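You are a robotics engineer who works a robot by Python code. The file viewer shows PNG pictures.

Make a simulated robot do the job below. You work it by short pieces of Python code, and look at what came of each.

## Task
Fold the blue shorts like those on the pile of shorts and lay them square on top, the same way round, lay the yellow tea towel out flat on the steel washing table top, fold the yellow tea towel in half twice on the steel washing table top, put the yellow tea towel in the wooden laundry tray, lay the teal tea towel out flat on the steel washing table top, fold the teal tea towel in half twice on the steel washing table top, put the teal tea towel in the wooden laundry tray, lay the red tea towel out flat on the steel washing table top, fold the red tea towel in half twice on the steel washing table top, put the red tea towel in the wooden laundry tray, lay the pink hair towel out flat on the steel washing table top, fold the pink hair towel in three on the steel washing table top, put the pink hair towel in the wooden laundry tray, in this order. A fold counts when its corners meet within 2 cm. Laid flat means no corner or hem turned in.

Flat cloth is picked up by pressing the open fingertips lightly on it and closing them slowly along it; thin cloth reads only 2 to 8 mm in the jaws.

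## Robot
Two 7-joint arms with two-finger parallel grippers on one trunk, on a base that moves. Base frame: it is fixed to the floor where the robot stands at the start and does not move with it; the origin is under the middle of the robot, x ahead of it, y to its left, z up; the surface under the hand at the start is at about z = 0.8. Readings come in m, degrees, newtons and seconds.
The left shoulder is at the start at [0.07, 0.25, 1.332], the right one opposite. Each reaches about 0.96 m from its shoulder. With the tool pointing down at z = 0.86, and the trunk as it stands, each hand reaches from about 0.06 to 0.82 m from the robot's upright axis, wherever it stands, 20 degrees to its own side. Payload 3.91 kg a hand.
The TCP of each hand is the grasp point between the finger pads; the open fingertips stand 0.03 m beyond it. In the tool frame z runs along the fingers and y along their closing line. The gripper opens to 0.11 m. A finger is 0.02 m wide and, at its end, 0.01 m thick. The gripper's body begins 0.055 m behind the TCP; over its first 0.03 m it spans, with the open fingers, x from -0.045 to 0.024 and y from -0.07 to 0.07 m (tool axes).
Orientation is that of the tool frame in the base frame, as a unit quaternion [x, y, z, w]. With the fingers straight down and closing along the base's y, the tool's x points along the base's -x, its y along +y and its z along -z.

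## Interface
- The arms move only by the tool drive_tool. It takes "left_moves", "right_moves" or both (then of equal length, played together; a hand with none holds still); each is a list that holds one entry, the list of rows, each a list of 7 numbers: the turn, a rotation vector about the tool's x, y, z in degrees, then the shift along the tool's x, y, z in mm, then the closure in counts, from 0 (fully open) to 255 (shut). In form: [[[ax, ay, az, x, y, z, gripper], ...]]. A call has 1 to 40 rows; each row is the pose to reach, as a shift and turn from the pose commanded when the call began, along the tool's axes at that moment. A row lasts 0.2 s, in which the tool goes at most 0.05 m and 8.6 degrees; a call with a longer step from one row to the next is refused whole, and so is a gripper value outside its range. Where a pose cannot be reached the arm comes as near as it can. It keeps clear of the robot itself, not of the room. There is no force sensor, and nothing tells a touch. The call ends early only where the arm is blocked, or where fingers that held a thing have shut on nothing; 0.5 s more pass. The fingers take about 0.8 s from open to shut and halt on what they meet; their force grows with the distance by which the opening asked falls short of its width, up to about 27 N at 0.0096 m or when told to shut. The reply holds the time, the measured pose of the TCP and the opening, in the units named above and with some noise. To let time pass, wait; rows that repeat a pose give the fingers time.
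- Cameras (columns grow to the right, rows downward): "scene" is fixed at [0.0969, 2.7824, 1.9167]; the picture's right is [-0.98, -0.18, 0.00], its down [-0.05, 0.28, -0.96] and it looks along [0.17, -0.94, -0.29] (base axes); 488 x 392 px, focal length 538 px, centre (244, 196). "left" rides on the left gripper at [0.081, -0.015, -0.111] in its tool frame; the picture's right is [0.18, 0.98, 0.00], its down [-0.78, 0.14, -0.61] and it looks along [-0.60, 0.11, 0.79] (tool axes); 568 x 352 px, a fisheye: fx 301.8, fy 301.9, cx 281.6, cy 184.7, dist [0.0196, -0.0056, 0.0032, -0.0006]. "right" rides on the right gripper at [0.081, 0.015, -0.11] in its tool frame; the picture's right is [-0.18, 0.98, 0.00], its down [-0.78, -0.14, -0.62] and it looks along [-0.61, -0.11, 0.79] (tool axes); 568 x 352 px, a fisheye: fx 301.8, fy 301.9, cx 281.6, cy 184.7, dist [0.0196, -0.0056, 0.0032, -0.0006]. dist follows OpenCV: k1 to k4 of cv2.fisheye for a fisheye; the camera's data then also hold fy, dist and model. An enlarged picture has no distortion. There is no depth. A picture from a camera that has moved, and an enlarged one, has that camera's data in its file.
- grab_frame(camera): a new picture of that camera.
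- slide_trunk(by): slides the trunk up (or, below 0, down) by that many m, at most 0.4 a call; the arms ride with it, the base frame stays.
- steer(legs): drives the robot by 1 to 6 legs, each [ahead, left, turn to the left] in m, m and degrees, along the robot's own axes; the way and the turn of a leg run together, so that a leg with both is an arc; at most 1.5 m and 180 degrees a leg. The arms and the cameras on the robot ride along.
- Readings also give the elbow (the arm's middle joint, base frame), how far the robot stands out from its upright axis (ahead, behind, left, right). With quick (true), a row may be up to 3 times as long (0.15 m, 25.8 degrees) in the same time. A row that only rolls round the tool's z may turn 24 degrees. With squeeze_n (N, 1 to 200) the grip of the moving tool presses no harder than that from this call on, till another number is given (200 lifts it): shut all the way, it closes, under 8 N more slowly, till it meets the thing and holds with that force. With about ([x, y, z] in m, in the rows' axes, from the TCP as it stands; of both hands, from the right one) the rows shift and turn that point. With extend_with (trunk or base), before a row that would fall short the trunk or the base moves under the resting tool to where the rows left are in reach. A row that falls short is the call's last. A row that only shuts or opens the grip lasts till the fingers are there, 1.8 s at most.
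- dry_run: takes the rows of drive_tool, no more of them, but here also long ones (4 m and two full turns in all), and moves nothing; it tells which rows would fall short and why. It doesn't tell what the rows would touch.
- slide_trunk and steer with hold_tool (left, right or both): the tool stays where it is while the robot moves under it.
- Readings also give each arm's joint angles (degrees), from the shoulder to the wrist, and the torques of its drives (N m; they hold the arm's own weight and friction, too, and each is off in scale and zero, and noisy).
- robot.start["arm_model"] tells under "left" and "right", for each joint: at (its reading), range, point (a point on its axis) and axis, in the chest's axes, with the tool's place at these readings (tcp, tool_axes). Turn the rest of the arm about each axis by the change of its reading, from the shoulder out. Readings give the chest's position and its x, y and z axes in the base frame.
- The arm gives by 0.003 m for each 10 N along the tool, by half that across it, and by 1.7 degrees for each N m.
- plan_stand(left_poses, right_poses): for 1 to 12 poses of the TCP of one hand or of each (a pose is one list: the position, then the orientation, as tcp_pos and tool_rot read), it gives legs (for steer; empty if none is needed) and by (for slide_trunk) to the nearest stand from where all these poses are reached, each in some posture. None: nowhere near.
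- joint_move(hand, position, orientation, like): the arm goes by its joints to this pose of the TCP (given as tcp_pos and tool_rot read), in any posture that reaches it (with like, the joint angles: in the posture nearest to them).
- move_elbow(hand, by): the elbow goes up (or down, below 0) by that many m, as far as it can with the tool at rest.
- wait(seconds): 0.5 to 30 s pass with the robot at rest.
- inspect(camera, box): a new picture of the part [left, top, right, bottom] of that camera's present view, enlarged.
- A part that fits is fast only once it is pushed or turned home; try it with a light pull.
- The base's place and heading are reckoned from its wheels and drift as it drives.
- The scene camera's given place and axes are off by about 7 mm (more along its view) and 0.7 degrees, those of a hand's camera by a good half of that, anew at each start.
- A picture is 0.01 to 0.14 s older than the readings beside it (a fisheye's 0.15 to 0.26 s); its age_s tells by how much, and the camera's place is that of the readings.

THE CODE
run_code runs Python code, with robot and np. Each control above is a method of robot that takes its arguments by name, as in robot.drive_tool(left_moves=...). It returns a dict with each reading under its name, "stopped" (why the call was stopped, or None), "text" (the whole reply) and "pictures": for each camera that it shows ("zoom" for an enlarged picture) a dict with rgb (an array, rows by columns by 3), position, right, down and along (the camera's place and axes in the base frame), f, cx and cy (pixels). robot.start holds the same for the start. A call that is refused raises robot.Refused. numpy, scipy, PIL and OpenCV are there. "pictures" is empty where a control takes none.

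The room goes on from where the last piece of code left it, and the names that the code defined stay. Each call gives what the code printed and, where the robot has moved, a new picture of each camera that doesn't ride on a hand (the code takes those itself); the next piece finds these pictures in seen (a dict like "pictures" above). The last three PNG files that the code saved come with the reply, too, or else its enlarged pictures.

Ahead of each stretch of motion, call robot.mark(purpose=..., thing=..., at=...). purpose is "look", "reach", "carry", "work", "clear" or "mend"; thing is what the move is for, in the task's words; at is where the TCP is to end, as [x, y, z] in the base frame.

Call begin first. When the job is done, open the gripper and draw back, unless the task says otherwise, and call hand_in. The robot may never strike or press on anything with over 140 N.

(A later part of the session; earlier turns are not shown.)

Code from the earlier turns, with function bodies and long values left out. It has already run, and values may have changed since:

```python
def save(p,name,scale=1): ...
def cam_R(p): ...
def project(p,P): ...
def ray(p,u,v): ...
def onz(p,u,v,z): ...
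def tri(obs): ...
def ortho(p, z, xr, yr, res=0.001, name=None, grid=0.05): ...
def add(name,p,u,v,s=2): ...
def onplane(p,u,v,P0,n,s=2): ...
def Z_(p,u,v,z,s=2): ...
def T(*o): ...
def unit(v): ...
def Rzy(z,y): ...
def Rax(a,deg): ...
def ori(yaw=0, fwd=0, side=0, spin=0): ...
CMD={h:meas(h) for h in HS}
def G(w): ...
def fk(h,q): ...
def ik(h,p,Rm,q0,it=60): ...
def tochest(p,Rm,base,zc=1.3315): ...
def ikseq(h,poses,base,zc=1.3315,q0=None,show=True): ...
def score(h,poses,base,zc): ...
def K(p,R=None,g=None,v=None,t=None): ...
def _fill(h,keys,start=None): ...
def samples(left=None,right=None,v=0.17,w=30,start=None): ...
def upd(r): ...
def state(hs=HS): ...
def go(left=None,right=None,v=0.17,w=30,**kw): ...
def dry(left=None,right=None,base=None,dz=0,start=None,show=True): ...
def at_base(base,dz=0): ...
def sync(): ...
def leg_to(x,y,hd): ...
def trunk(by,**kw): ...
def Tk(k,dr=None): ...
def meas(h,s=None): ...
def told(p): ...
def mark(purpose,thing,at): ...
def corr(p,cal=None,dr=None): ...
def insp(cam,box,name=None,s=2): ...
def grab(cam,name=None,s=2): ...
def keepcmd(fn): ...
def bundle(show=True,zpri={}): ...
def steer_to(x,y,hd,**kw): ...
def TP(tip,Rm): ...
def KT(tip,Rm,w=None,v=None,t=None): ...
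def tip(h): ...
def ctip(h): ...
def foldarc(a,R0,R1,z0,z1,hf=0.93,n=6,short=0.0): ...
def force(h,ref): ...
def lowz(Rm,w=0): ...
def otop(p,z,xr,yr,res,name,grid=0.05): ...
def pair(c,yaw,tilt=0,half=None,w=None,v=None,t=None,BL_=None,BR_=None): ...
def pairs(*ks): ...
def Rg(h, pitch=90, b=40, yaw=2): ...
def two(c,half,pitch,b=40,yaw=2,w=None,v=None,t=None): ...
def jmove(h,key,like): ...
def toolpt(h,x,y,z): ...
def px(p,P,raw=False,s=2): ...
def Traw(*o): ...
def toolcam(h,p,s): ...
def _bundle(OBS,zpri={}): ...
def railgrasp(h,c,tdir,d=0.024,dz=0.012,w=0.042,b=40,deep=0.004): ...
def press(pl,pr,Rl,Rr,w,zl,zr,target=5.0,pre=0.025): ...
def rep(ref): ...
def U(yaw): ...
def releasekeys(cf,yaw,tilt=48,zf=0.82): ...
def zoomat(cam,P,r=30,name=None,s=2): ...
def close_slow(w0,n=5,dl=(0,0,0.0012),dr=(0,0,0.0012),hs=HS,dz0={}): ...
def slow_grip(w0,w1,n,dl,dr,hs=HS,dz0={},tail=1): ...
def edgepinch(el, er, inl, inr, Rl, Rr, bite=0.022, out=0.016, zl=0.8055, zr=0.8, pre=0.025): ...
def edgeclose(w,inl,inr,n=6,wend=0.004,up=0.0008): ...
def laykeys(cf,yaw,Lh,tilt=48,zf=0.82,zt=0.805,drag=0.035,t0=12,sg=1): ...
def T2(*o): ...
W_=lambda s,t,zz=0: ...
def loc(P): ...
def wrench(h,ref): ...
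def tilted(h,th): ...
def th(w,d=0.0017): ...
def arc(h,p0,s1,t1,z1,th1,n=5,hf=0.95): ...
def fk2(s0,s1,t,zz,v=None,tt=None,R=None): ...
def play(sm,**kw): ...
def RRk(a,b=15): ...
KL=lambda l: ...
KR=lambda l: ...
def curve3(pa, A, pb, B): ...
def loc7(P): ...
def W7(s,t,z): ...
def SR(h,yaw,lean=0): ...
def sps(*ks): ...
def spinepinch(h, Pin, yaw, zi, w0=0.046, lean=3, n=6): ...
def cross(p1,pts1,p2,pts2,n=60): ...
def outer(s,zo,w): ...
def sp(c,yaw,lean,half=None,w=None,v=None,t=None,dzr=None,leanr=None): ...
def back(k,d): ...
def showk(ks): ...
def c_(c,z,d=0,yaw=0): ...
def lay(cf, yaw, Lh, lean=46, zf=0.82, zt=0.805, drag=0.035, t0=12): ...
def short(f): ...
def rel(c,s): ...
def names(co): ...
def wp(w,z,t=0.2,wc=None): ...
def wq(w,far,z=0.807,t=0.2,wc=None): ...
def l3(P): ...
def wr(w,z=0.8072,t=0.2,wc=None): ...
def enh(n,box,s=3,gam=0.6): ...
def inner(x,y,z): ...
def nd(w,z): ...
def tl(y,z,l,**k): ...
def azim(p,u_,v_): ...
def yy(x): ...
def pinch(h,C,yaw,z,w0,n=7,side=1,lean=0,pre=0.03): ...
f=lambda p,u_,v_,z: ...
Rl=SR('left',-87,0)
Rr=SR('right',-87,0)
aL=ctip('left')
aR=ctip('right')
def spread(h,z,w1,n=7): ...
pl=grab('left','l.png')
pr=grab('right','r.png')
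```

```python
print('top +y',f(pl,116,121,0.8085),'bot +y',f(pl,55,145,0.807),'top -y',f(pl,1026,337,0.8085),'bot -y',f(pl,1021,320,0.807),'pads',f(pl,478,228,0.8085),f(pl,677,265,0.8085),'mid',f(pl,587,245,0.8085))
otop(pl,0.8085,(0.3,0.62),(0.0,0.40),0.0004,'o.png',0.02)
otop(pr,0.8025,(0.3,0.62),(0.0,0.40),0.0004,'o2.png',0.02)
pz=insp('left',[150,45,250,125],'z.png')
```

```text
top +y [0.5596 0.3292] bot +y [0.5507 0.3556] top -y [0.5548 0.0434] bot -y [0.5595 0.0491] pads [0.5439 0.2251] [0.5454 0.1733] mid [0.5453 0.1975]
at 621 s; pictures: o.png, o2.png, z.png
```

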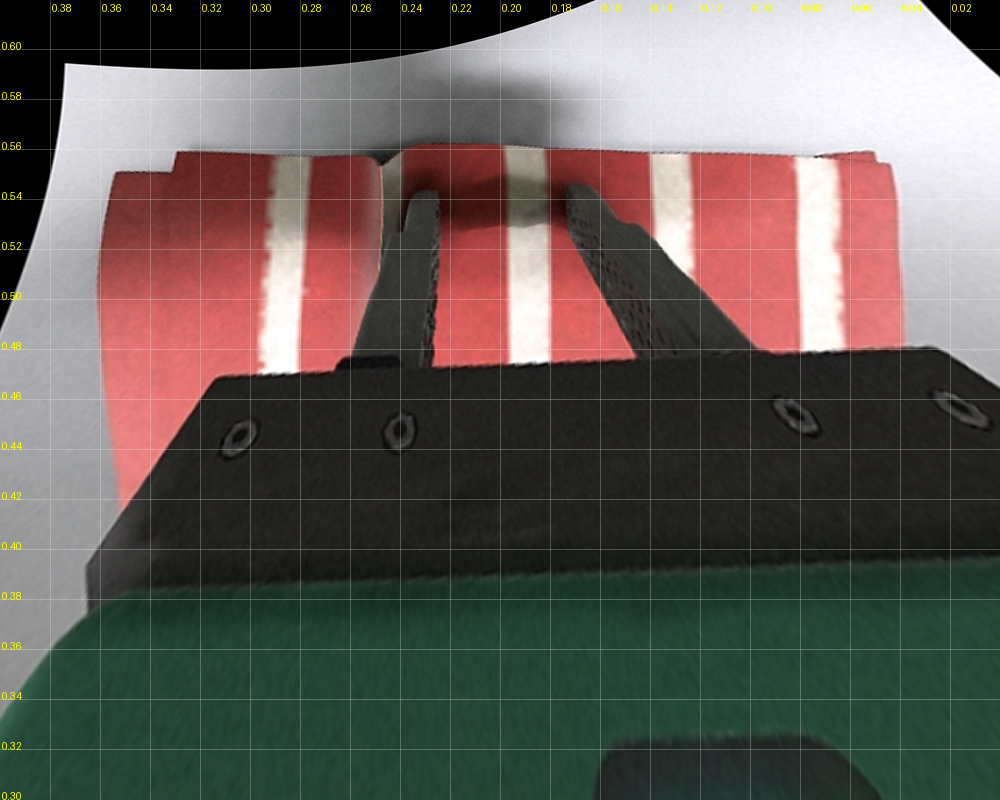

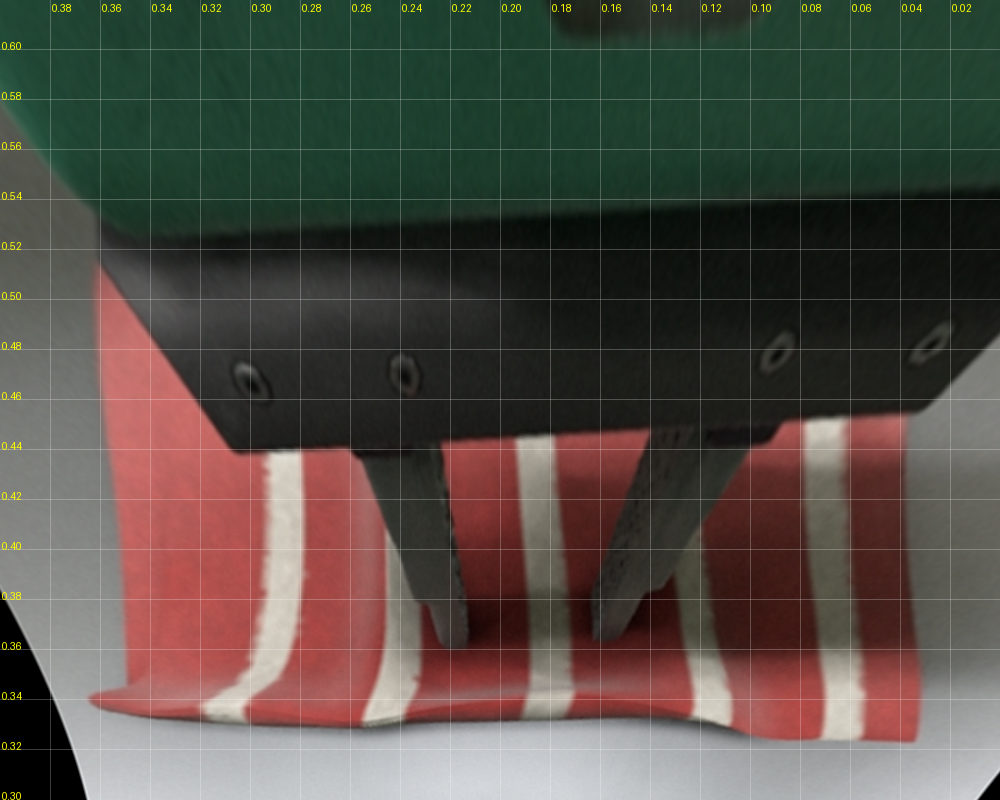

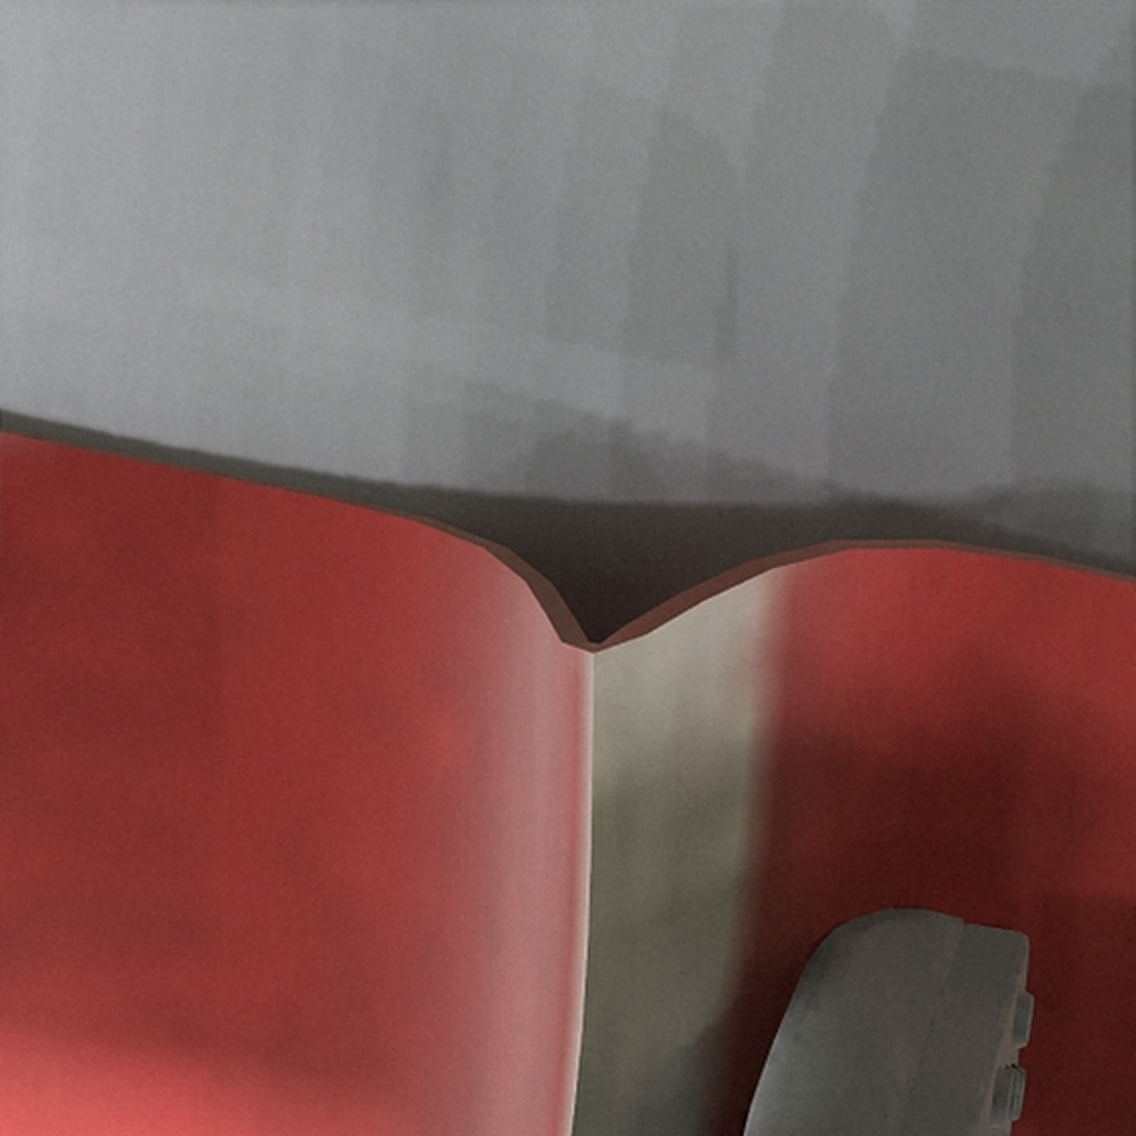

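```python
aL=ctip('left'); aR=ctip('right')
mark('mend','red tea towel',[0.351,0.189,0.83])
PR=np.array([0.351,0.1895,0.7995])
Rk=[KT(aR+[0,0,0.006],Rr,t=0.2),KT(PR+[0.003,0,0.0055],Rr,t=0.4),KT(PR,Rr,t=0.4)]
Lk=[KT(aL,Rl,t=0.2)]*3
go(Lk,Rk); state()
pr=grab('right','r.png'); ps=insp('scene',[255,240,285,275],'s.png')
```

```text
left p [0.5368 0.1991 0.8379] dev mm [ 1.6 -0.6  2.7] rot 0.6 w 0.0499 q [  79.   12. -109.   83.   80.  -67. -103.] elb [0.43 0.52 1.17]
right p [0.3513 0.1902 0.8318] dev mm [0.3 0.7 2.3] rot 0.4 w 0.0499 q [ 54.  23. -92. 114.  53. -90.  91.] elb [ 0.37 -0.18  1.04]
t 622.5 chest [-0.013, 0.1912, 1.2591] base [-0.0129, 0.1908, 1.6]
at 623 s; pictures: scene, r.png, s.png
```

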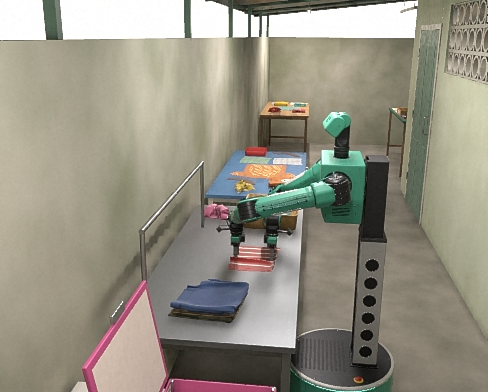

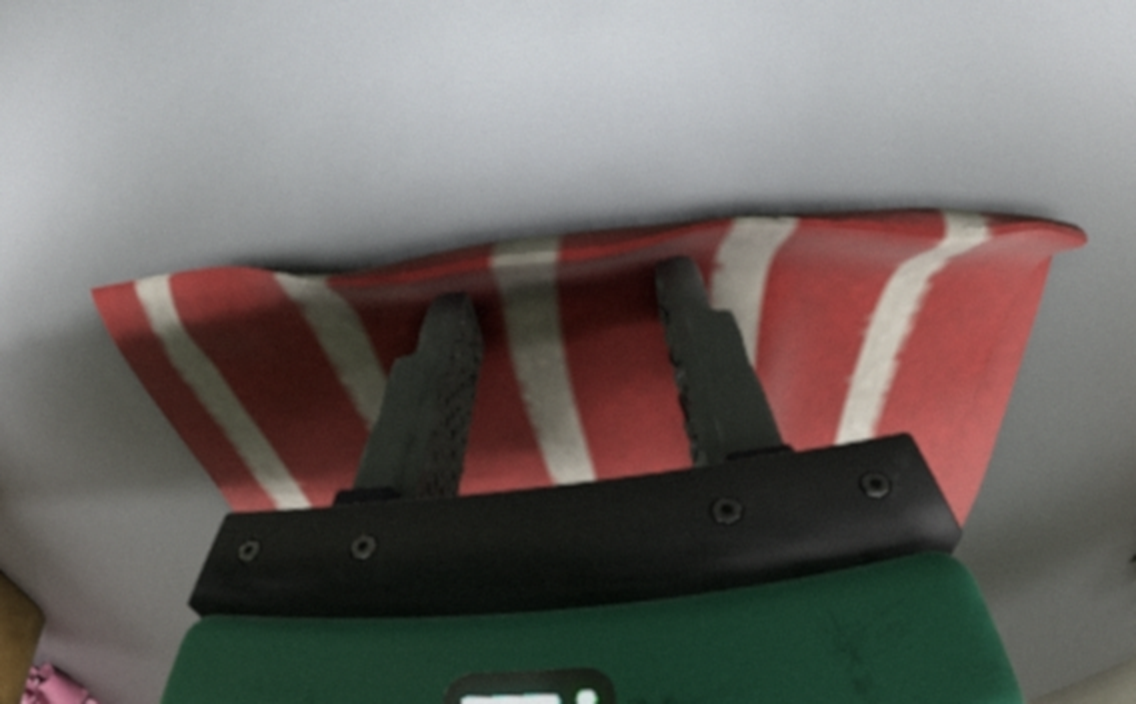

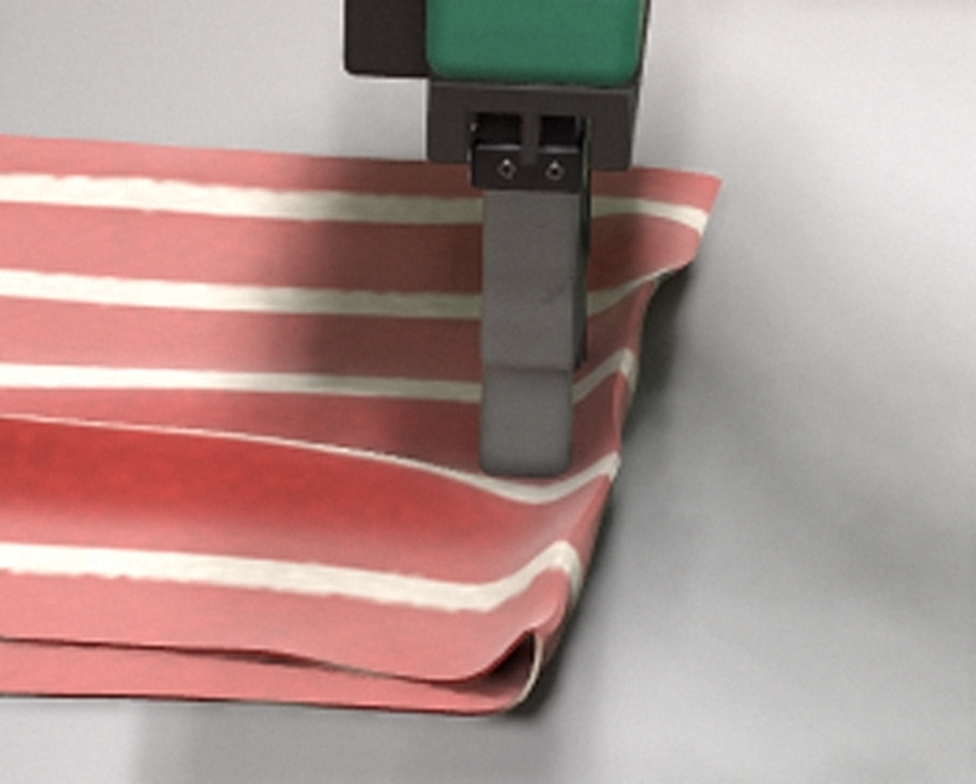

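```python
n=8
Lk=[KT(aL+np.array([-0.022*max(0,(i-2))/(n-2),0.0,0.0045*i+0.003]),Rl,w=0.05+0.006*max(0,(i-2))/(n-2),t=0.2) for i in range(1,n+1)]
ws=list(np.linspace(0.05,0.006,7)[1:])+[0,0]
Rk=[KT(PR+[0,0,-0.0005],Rr,w=w,t=0.2) for w in ws]
go(Lk,Rk); state()
pl=grab('left','l.png'); pr=grab('right','r.png'); ps=insp('scene',[215,235,285,280],'s.png')
```

```text
left p [0.5149 0.2007 0.8739] dev mm [ 1.7  1.  -0.3] rot 0.4 w 0.0566 q [  81.   14. -108.   90.   81.  -70.  -99.] elb [0.43 0.53 1.19]
right p [0.3513 0.1902 0.831 ] dev mm [0.3 0.7 2. ] rot 0.2 w 0.0023 q [ 54.  23. -92. 114.  53. -90.  91.] elb [ 0.37 -0.19  1.04]
t 624.6 chest [-0.0128, 0.1915, 1.2589] base [-0.0129, 0.1907, 1.6]
at 625 s; pictures: scene, l.png, r.png, s.png
```

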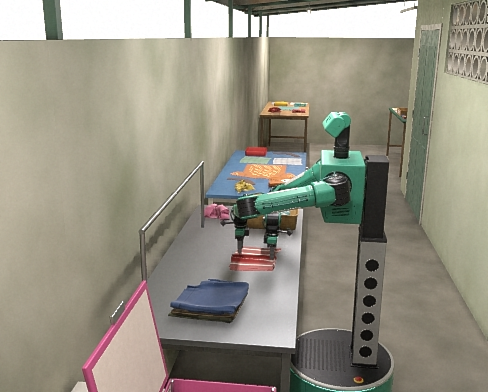

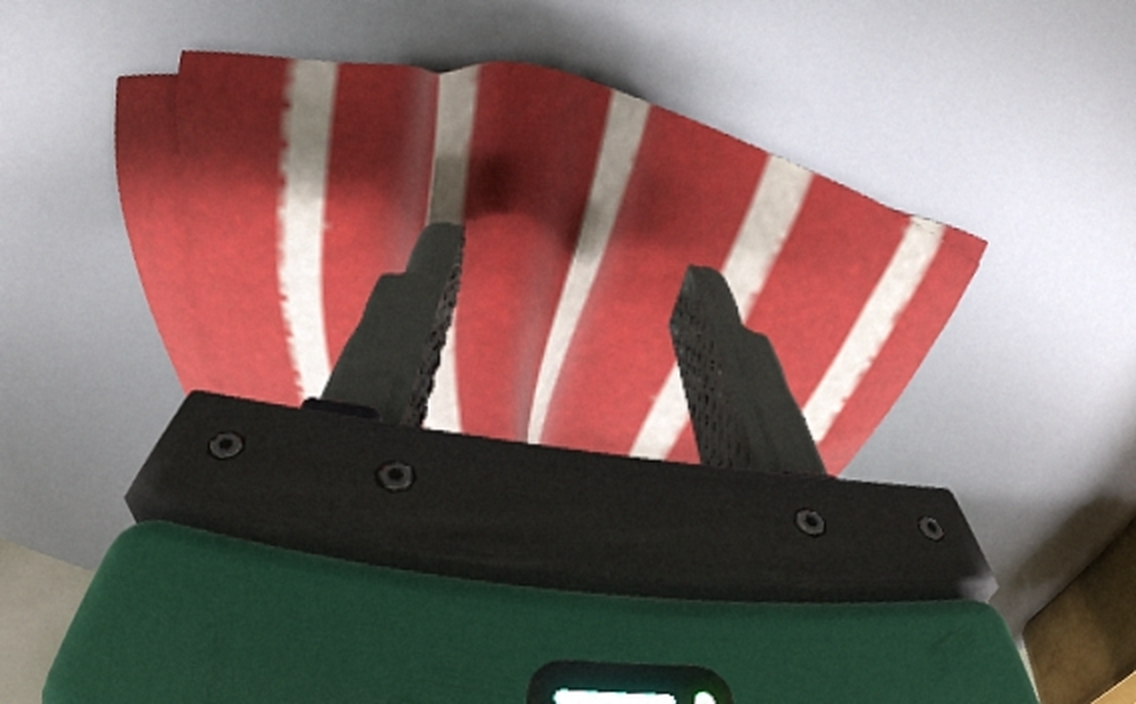

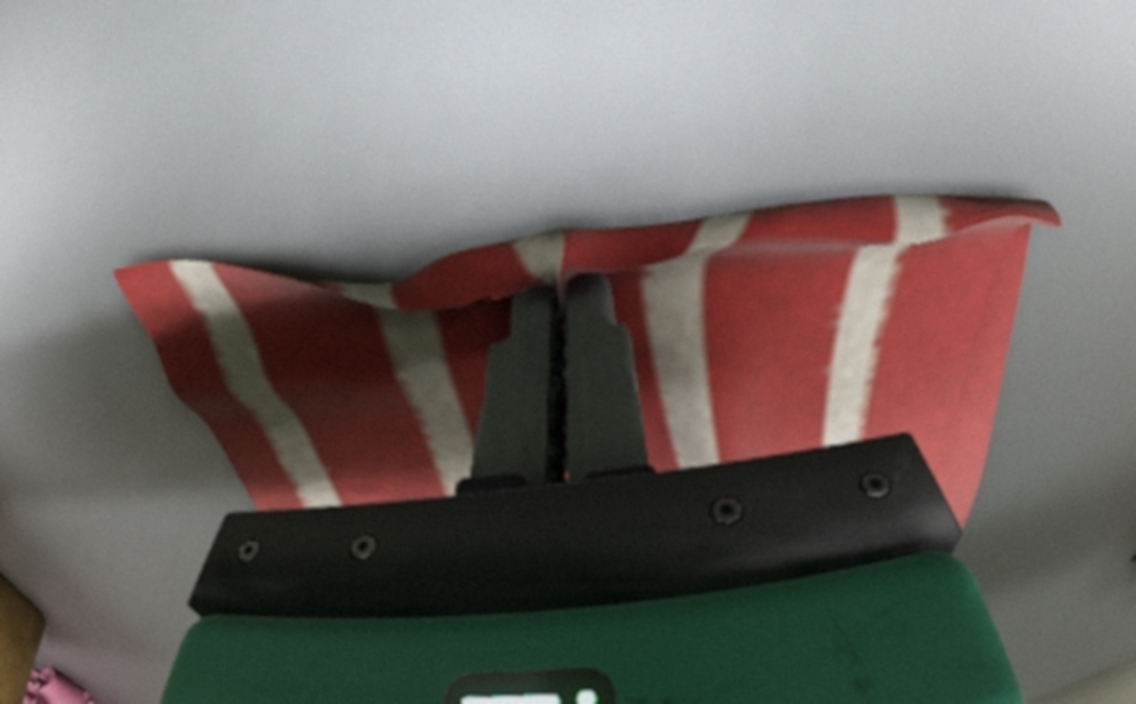

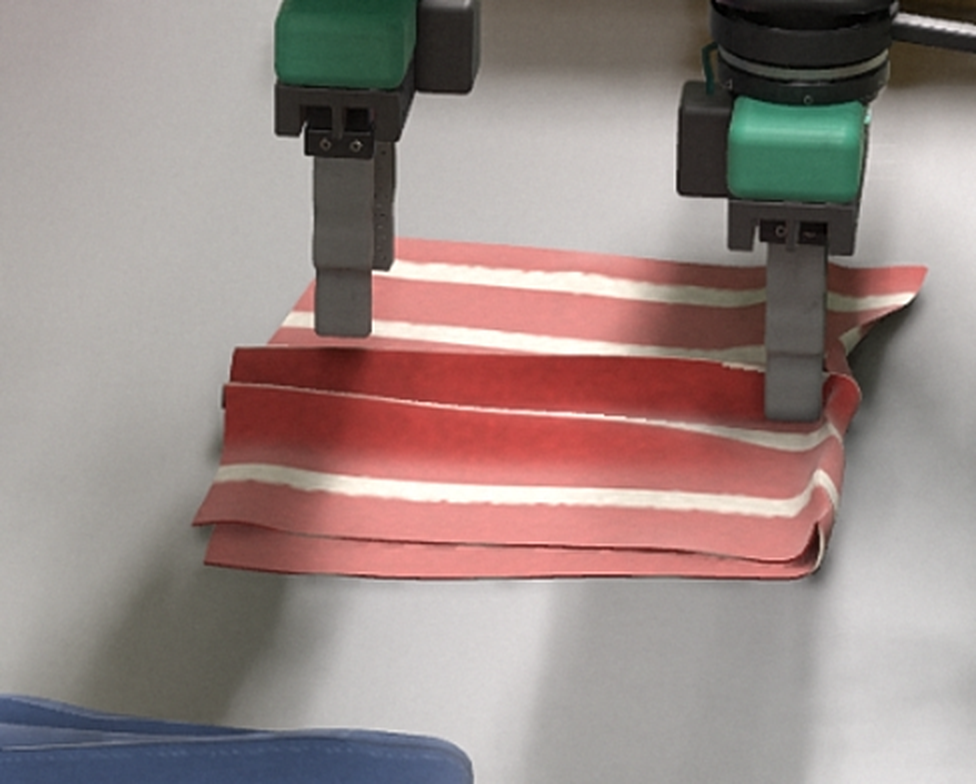

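```python
print('top +y',f(pl,182,50,0.8085),'bot +y',f(pl,118,77,0.807),'top -y',f(pl,979,264,0.8085),'bot -y',f(pl,988,241,0.807))
pz=insp('left',[200,5,350,100],'z.png'); pz2=insp('left',[440,90,510,150],'z2.png')
otop(pl,0.8085,(0.3,0.62),(0.0,0.40),0.0004,'o.png',0.02)
```

```text
top +y [0.5503 0.3316] bot +y [0.5401 0.3593] top -y [0.5406 0.0495] bot -y [0.55   0.0497]
at 625 s; pictures: z.png, z2.png, o.png
```

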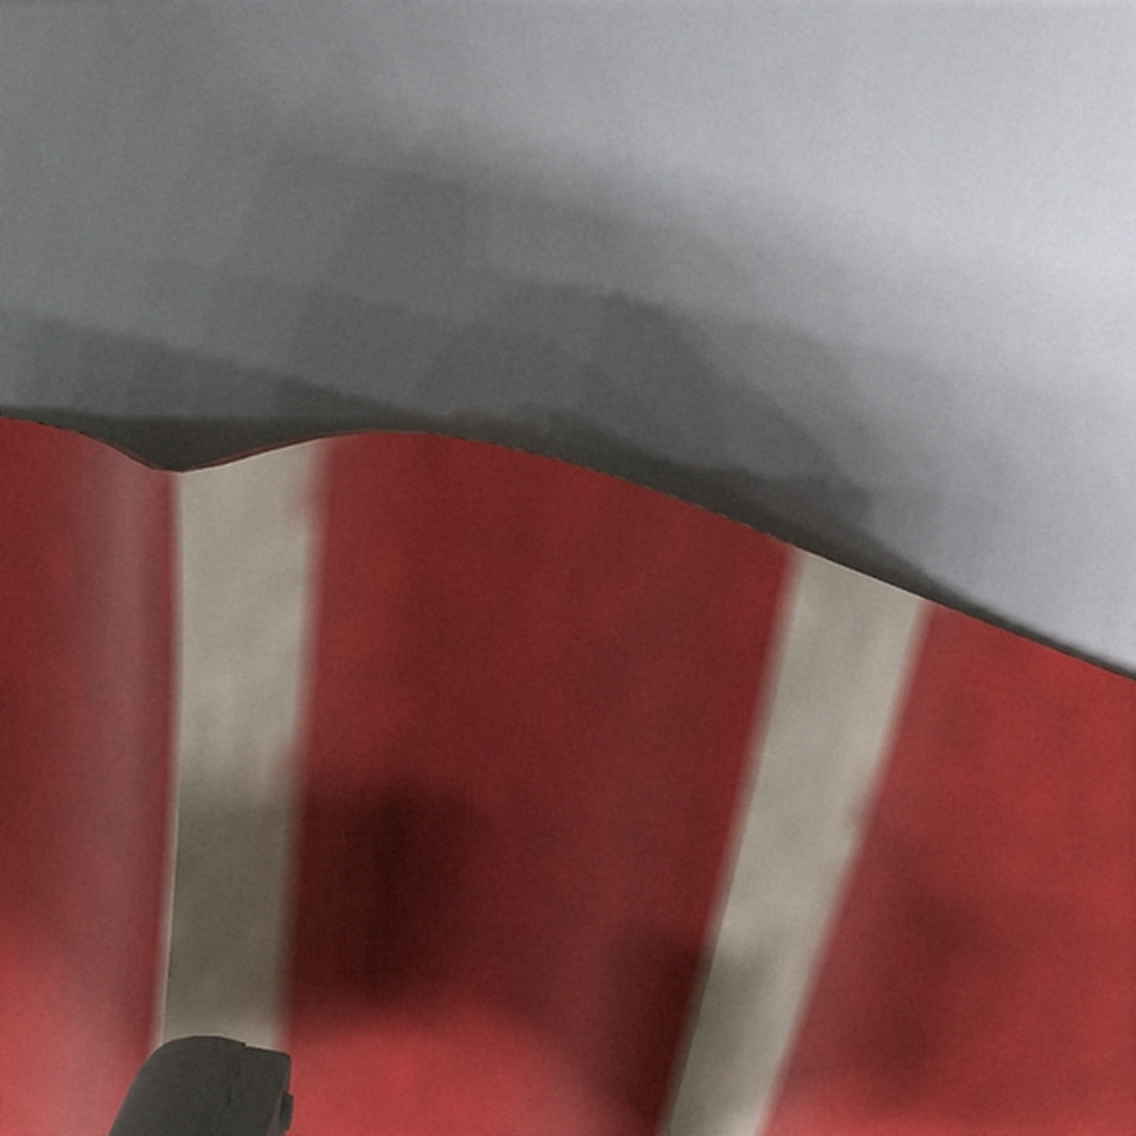

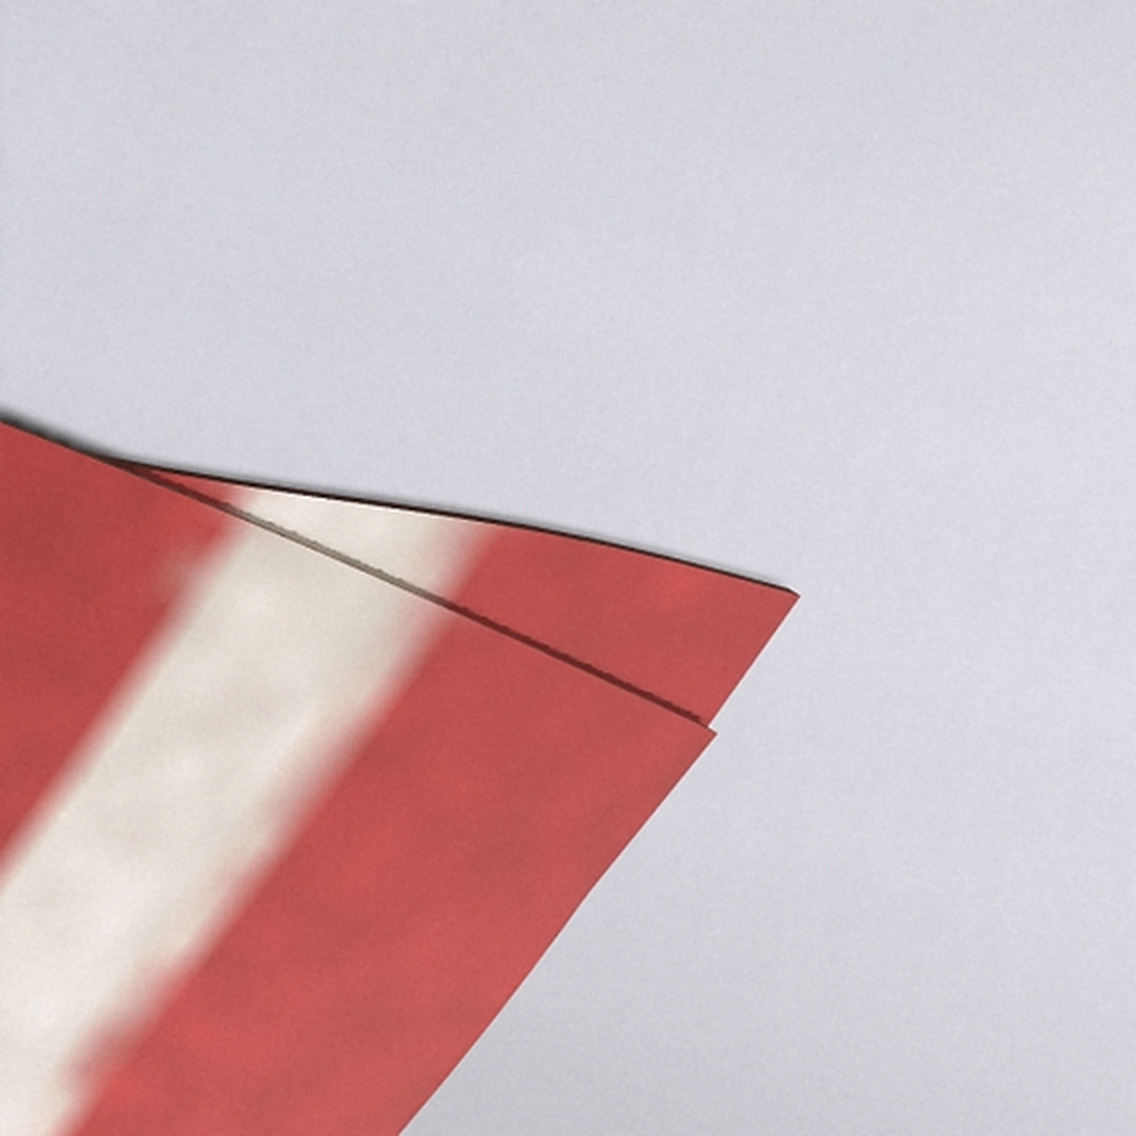

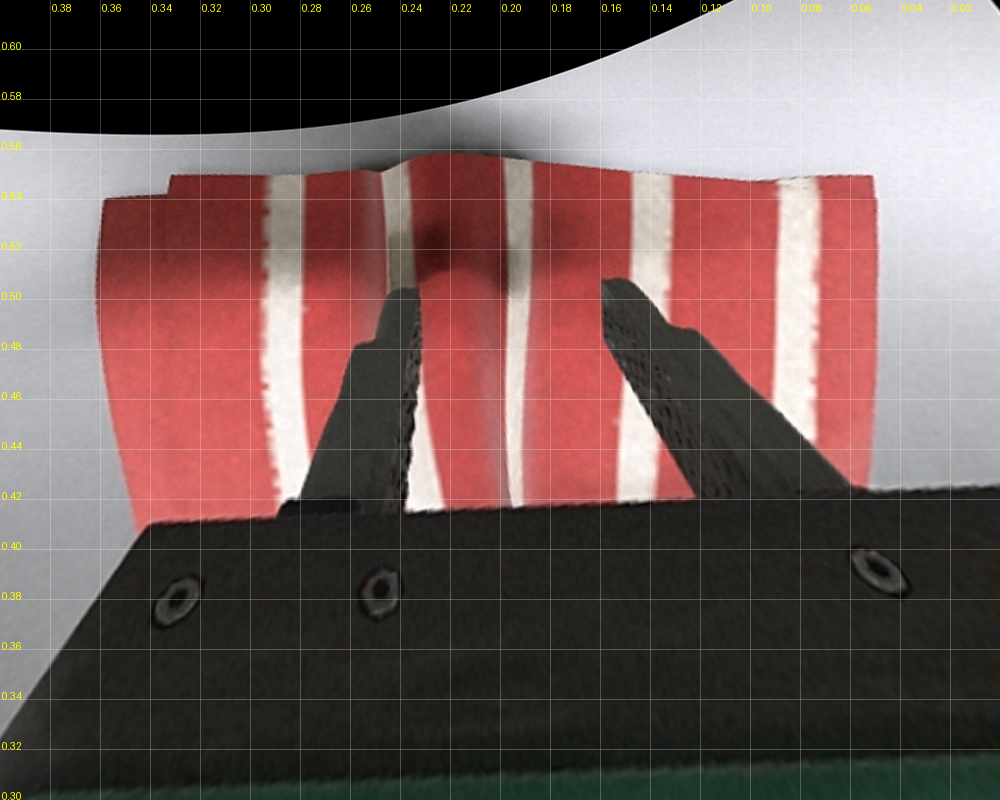

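```python
mark('mend','red tea towel',[0.372,0.19,0.92])
go(None,[KT([0.353,0.1895,0.83],Rr,v=0.08),KT([0.372,0.191,0.892],Rr,v=0.1)]); state()
pl=grab('left','l.png'); pr=grab('right','r.png'); ps=insp('scene',[215,228,285,280],'s.png')
```

```text
left p [0.5149 0.2007 0.8736] dev mm [ 1.7  1.  -0.6] rot 0.3 w 0.0566 q [  81.   14. -108.   90.   81.  -70.  -99.] elb [0.43 0.53 1.19]
right p [0.3721 0.1913 0.9225] dev mm [0.1 0.3 0.5] rot 0.1 w 0.0023 q [ 61.  23. -85. 119.  63. -97.  92.] elb [ 0.39 -0.18  1.08]
t 626.2 chest [-0.0121, 0.1917, 1.2587] base [-0.0129, 0.1908, 1.6]
at 626 s; pictures: scene, l.png, r.png, s.png
```

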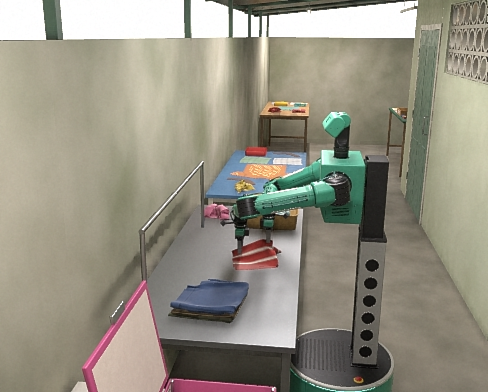

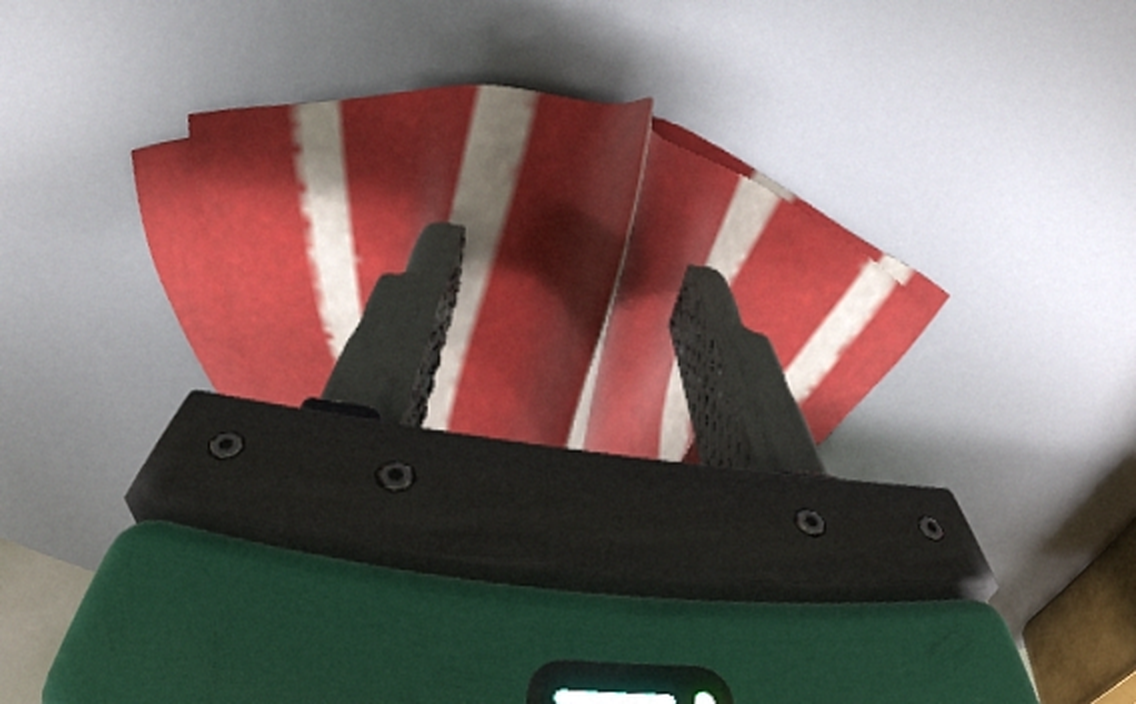

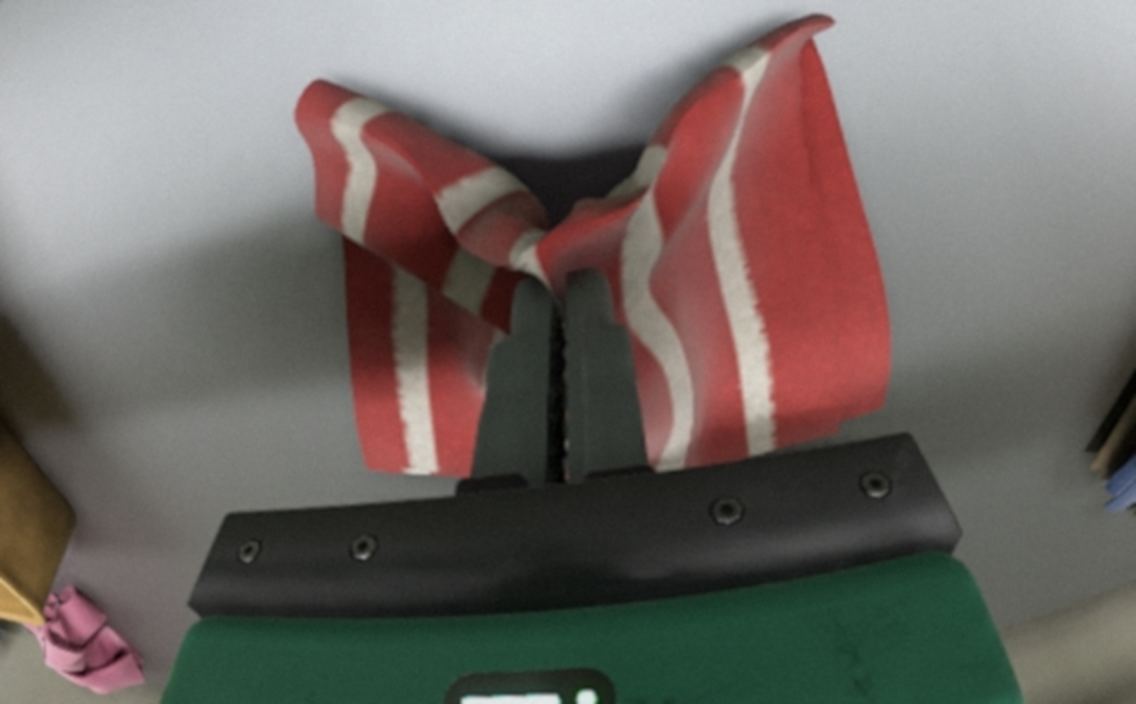

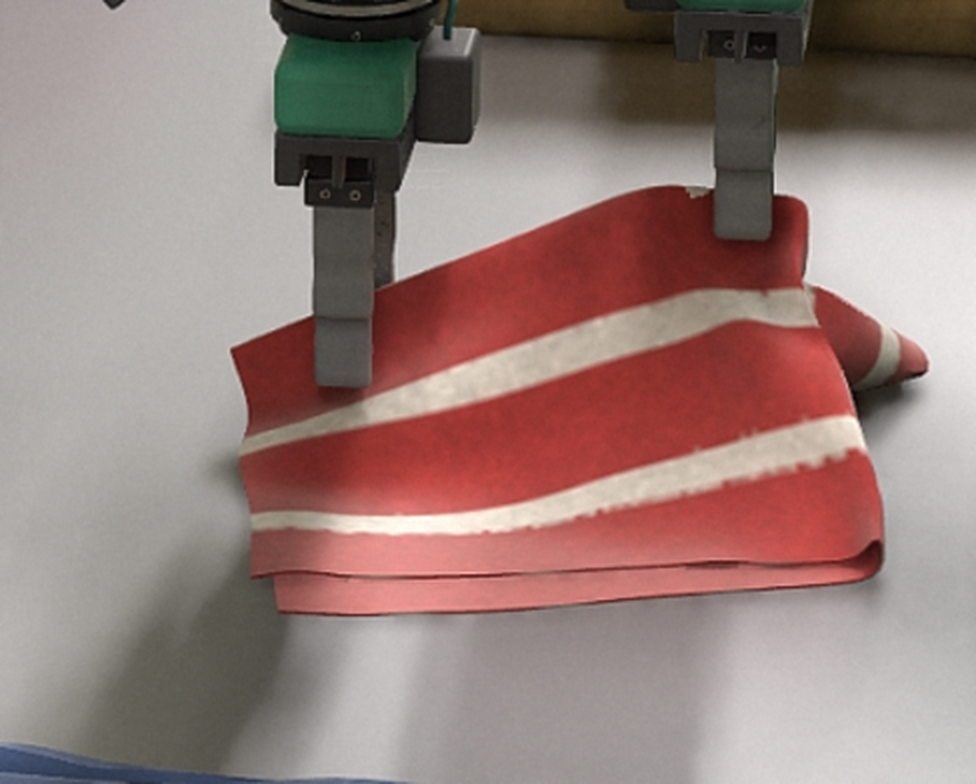

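```python
pz=insp('left',[260,25,410,125],'z.png'); pz2=insp('left',[420,110,490,170],'z2.png')
otop(pl,0.8085,(0.3,0.62),(0.0,0.40),0.0004,'o.png',0.02)
print('top +y',f(pl,188,115,0.8085),'bot +y',f(pl,132,151,0.807),'bot -y',f(pl,949,294,0.807))
print('ridge end',T((pl,652,98),(ps,231,348)))
```

```text
top +y [0.529 0.329] bot +y [0.5139 0.3545] bot -y [0.5245 0.0544]
ridge end (array([0.5687, 0.1946, 0.8361]), [0.0069, 0.0069])
at 626 s; pictures: z.png, z2.png, o.png
```

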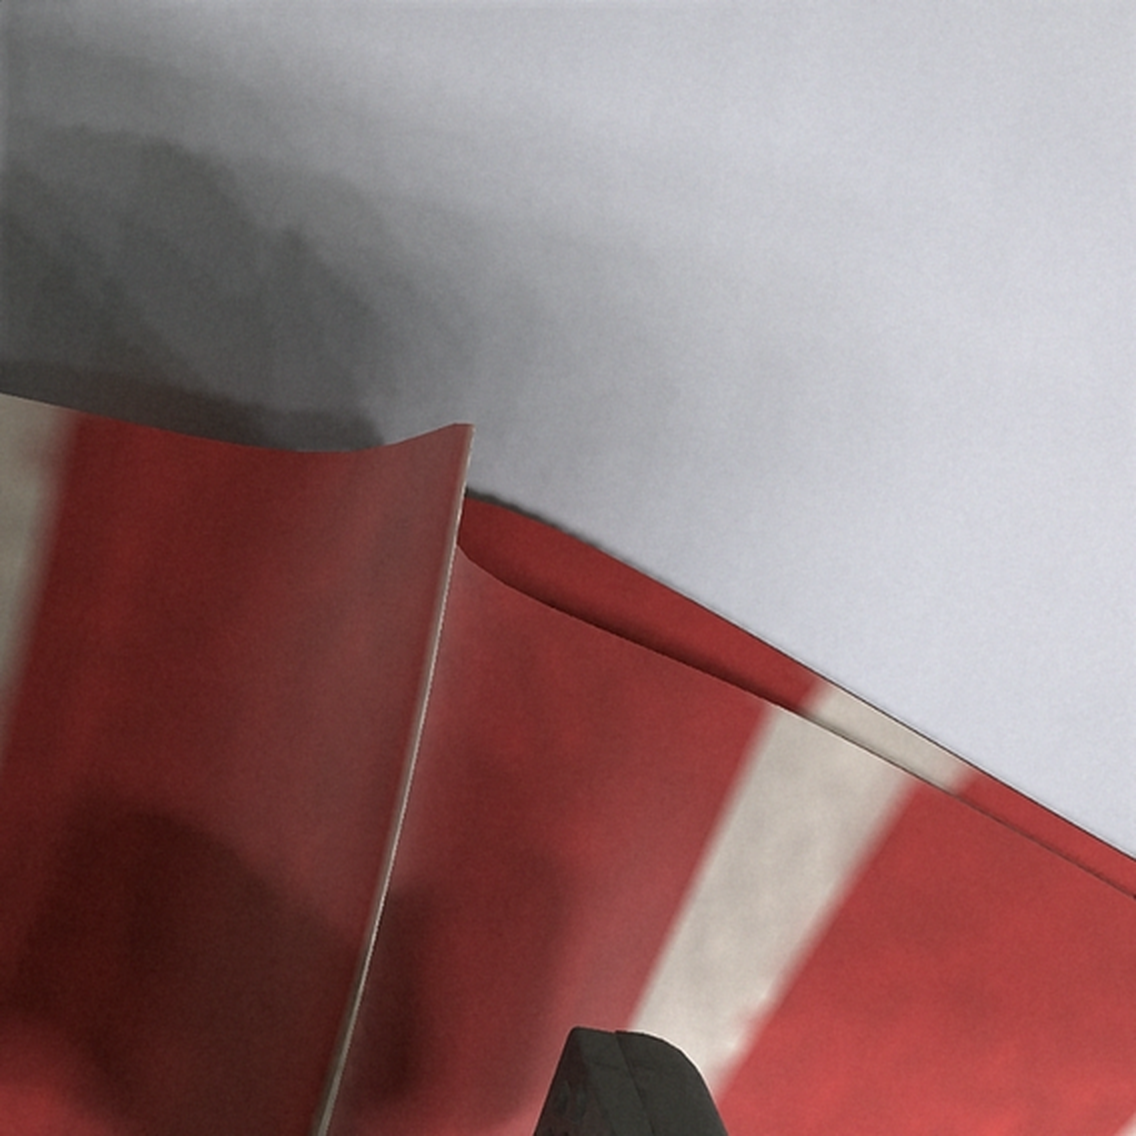

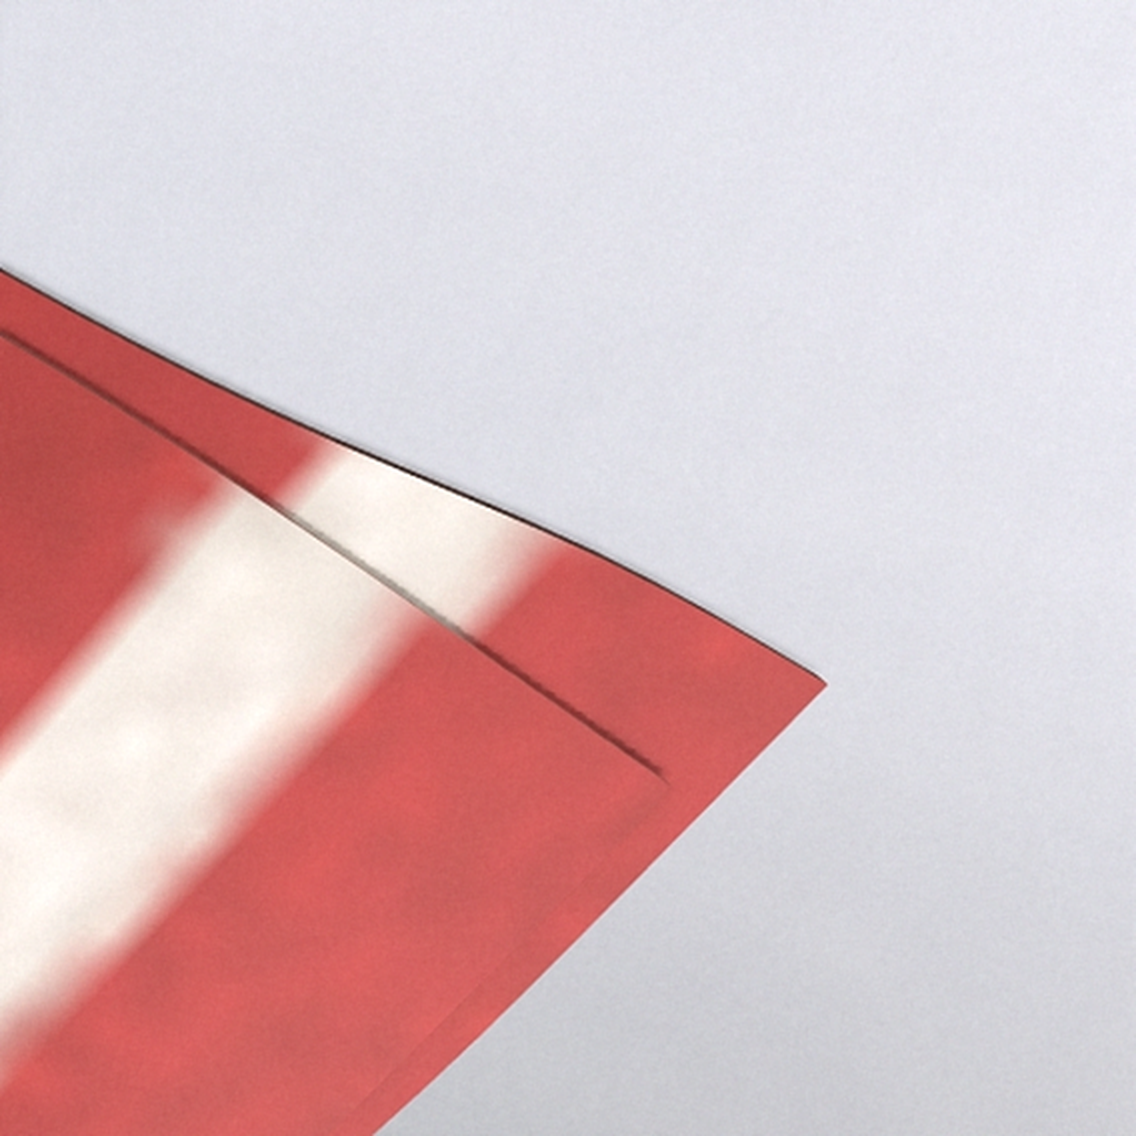

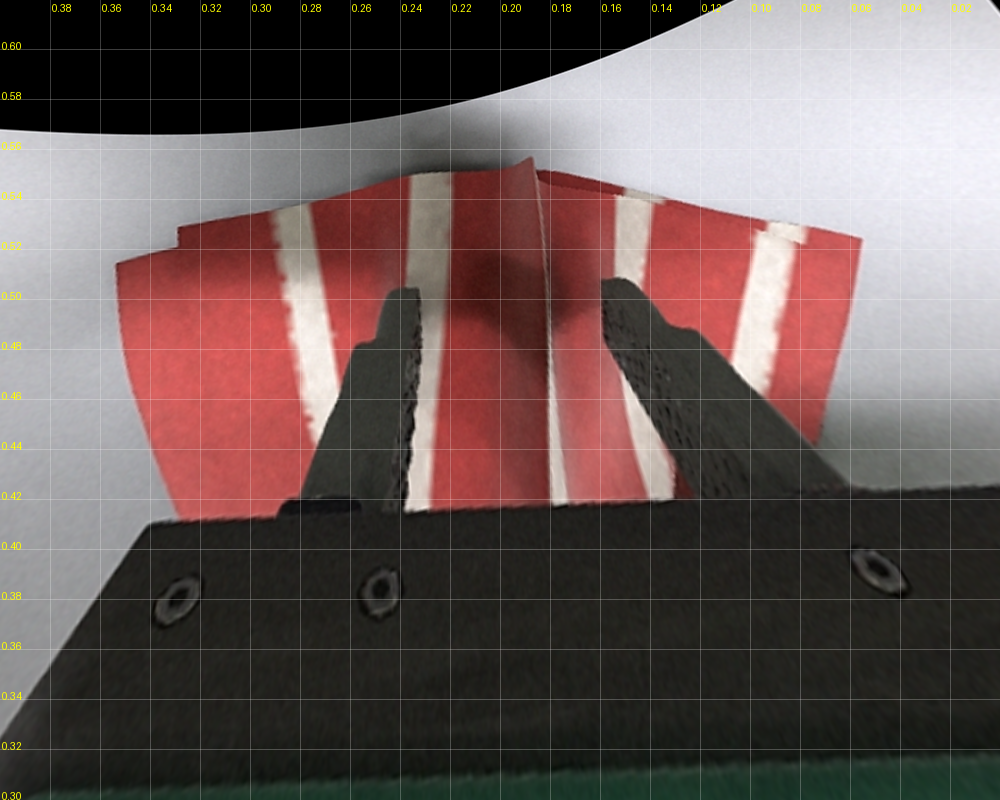

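```python
PA=np.array([0.496,0.3475,0]); ya=-78
def nk(w,dz=0,t=None,gw=None):
    ln=np.degrees(np.arctan(0.0018/(w+0.009)))
    return KT(PA+U(ya)*w/2+[0,0,0.8042+0.0009+dz],SR('left',ya,ln),w=w if gw is None else gw,t=t)
mark('mend','red tea towel',[0.50,0.333,0.836])
a0=ctip('left')
go([KT(a0+[0.002,0.02,0.016],SR('left',-86,0),w=0.05),KT([0.502,0.315,0.848],SR('left',-80,2),w=0.034),nk(0.030,0.012,t=0.4)]); state()
pl=grab('left','l.png'); pz=insp('left',[215,70,365,190],'z.png')
```

```text
left p [0.5    0.3347 0.8468] dev mm [ 1.2  0.5 -0.3] rot 0.2 w 0.0304 q [  81.   32. -111.  100.   77.  -63.  -97.] elb [0.38 0.65 1.19]
right p [0.3719 0.1917 0.922 ] dev mm [-0.1  0.7  0. ] rot 0.1 w 0.0023 q [ 61.  23. -85. 119.  63. -97.  92.] elb [ 0.39 -0.18  1.08]
t 628.6 chest [-0.0126, 0.1923, 1.2583] base [-0.0129, 0.1908, 1.6]
at 629 s; pictures: scene, l.png, z.png
```

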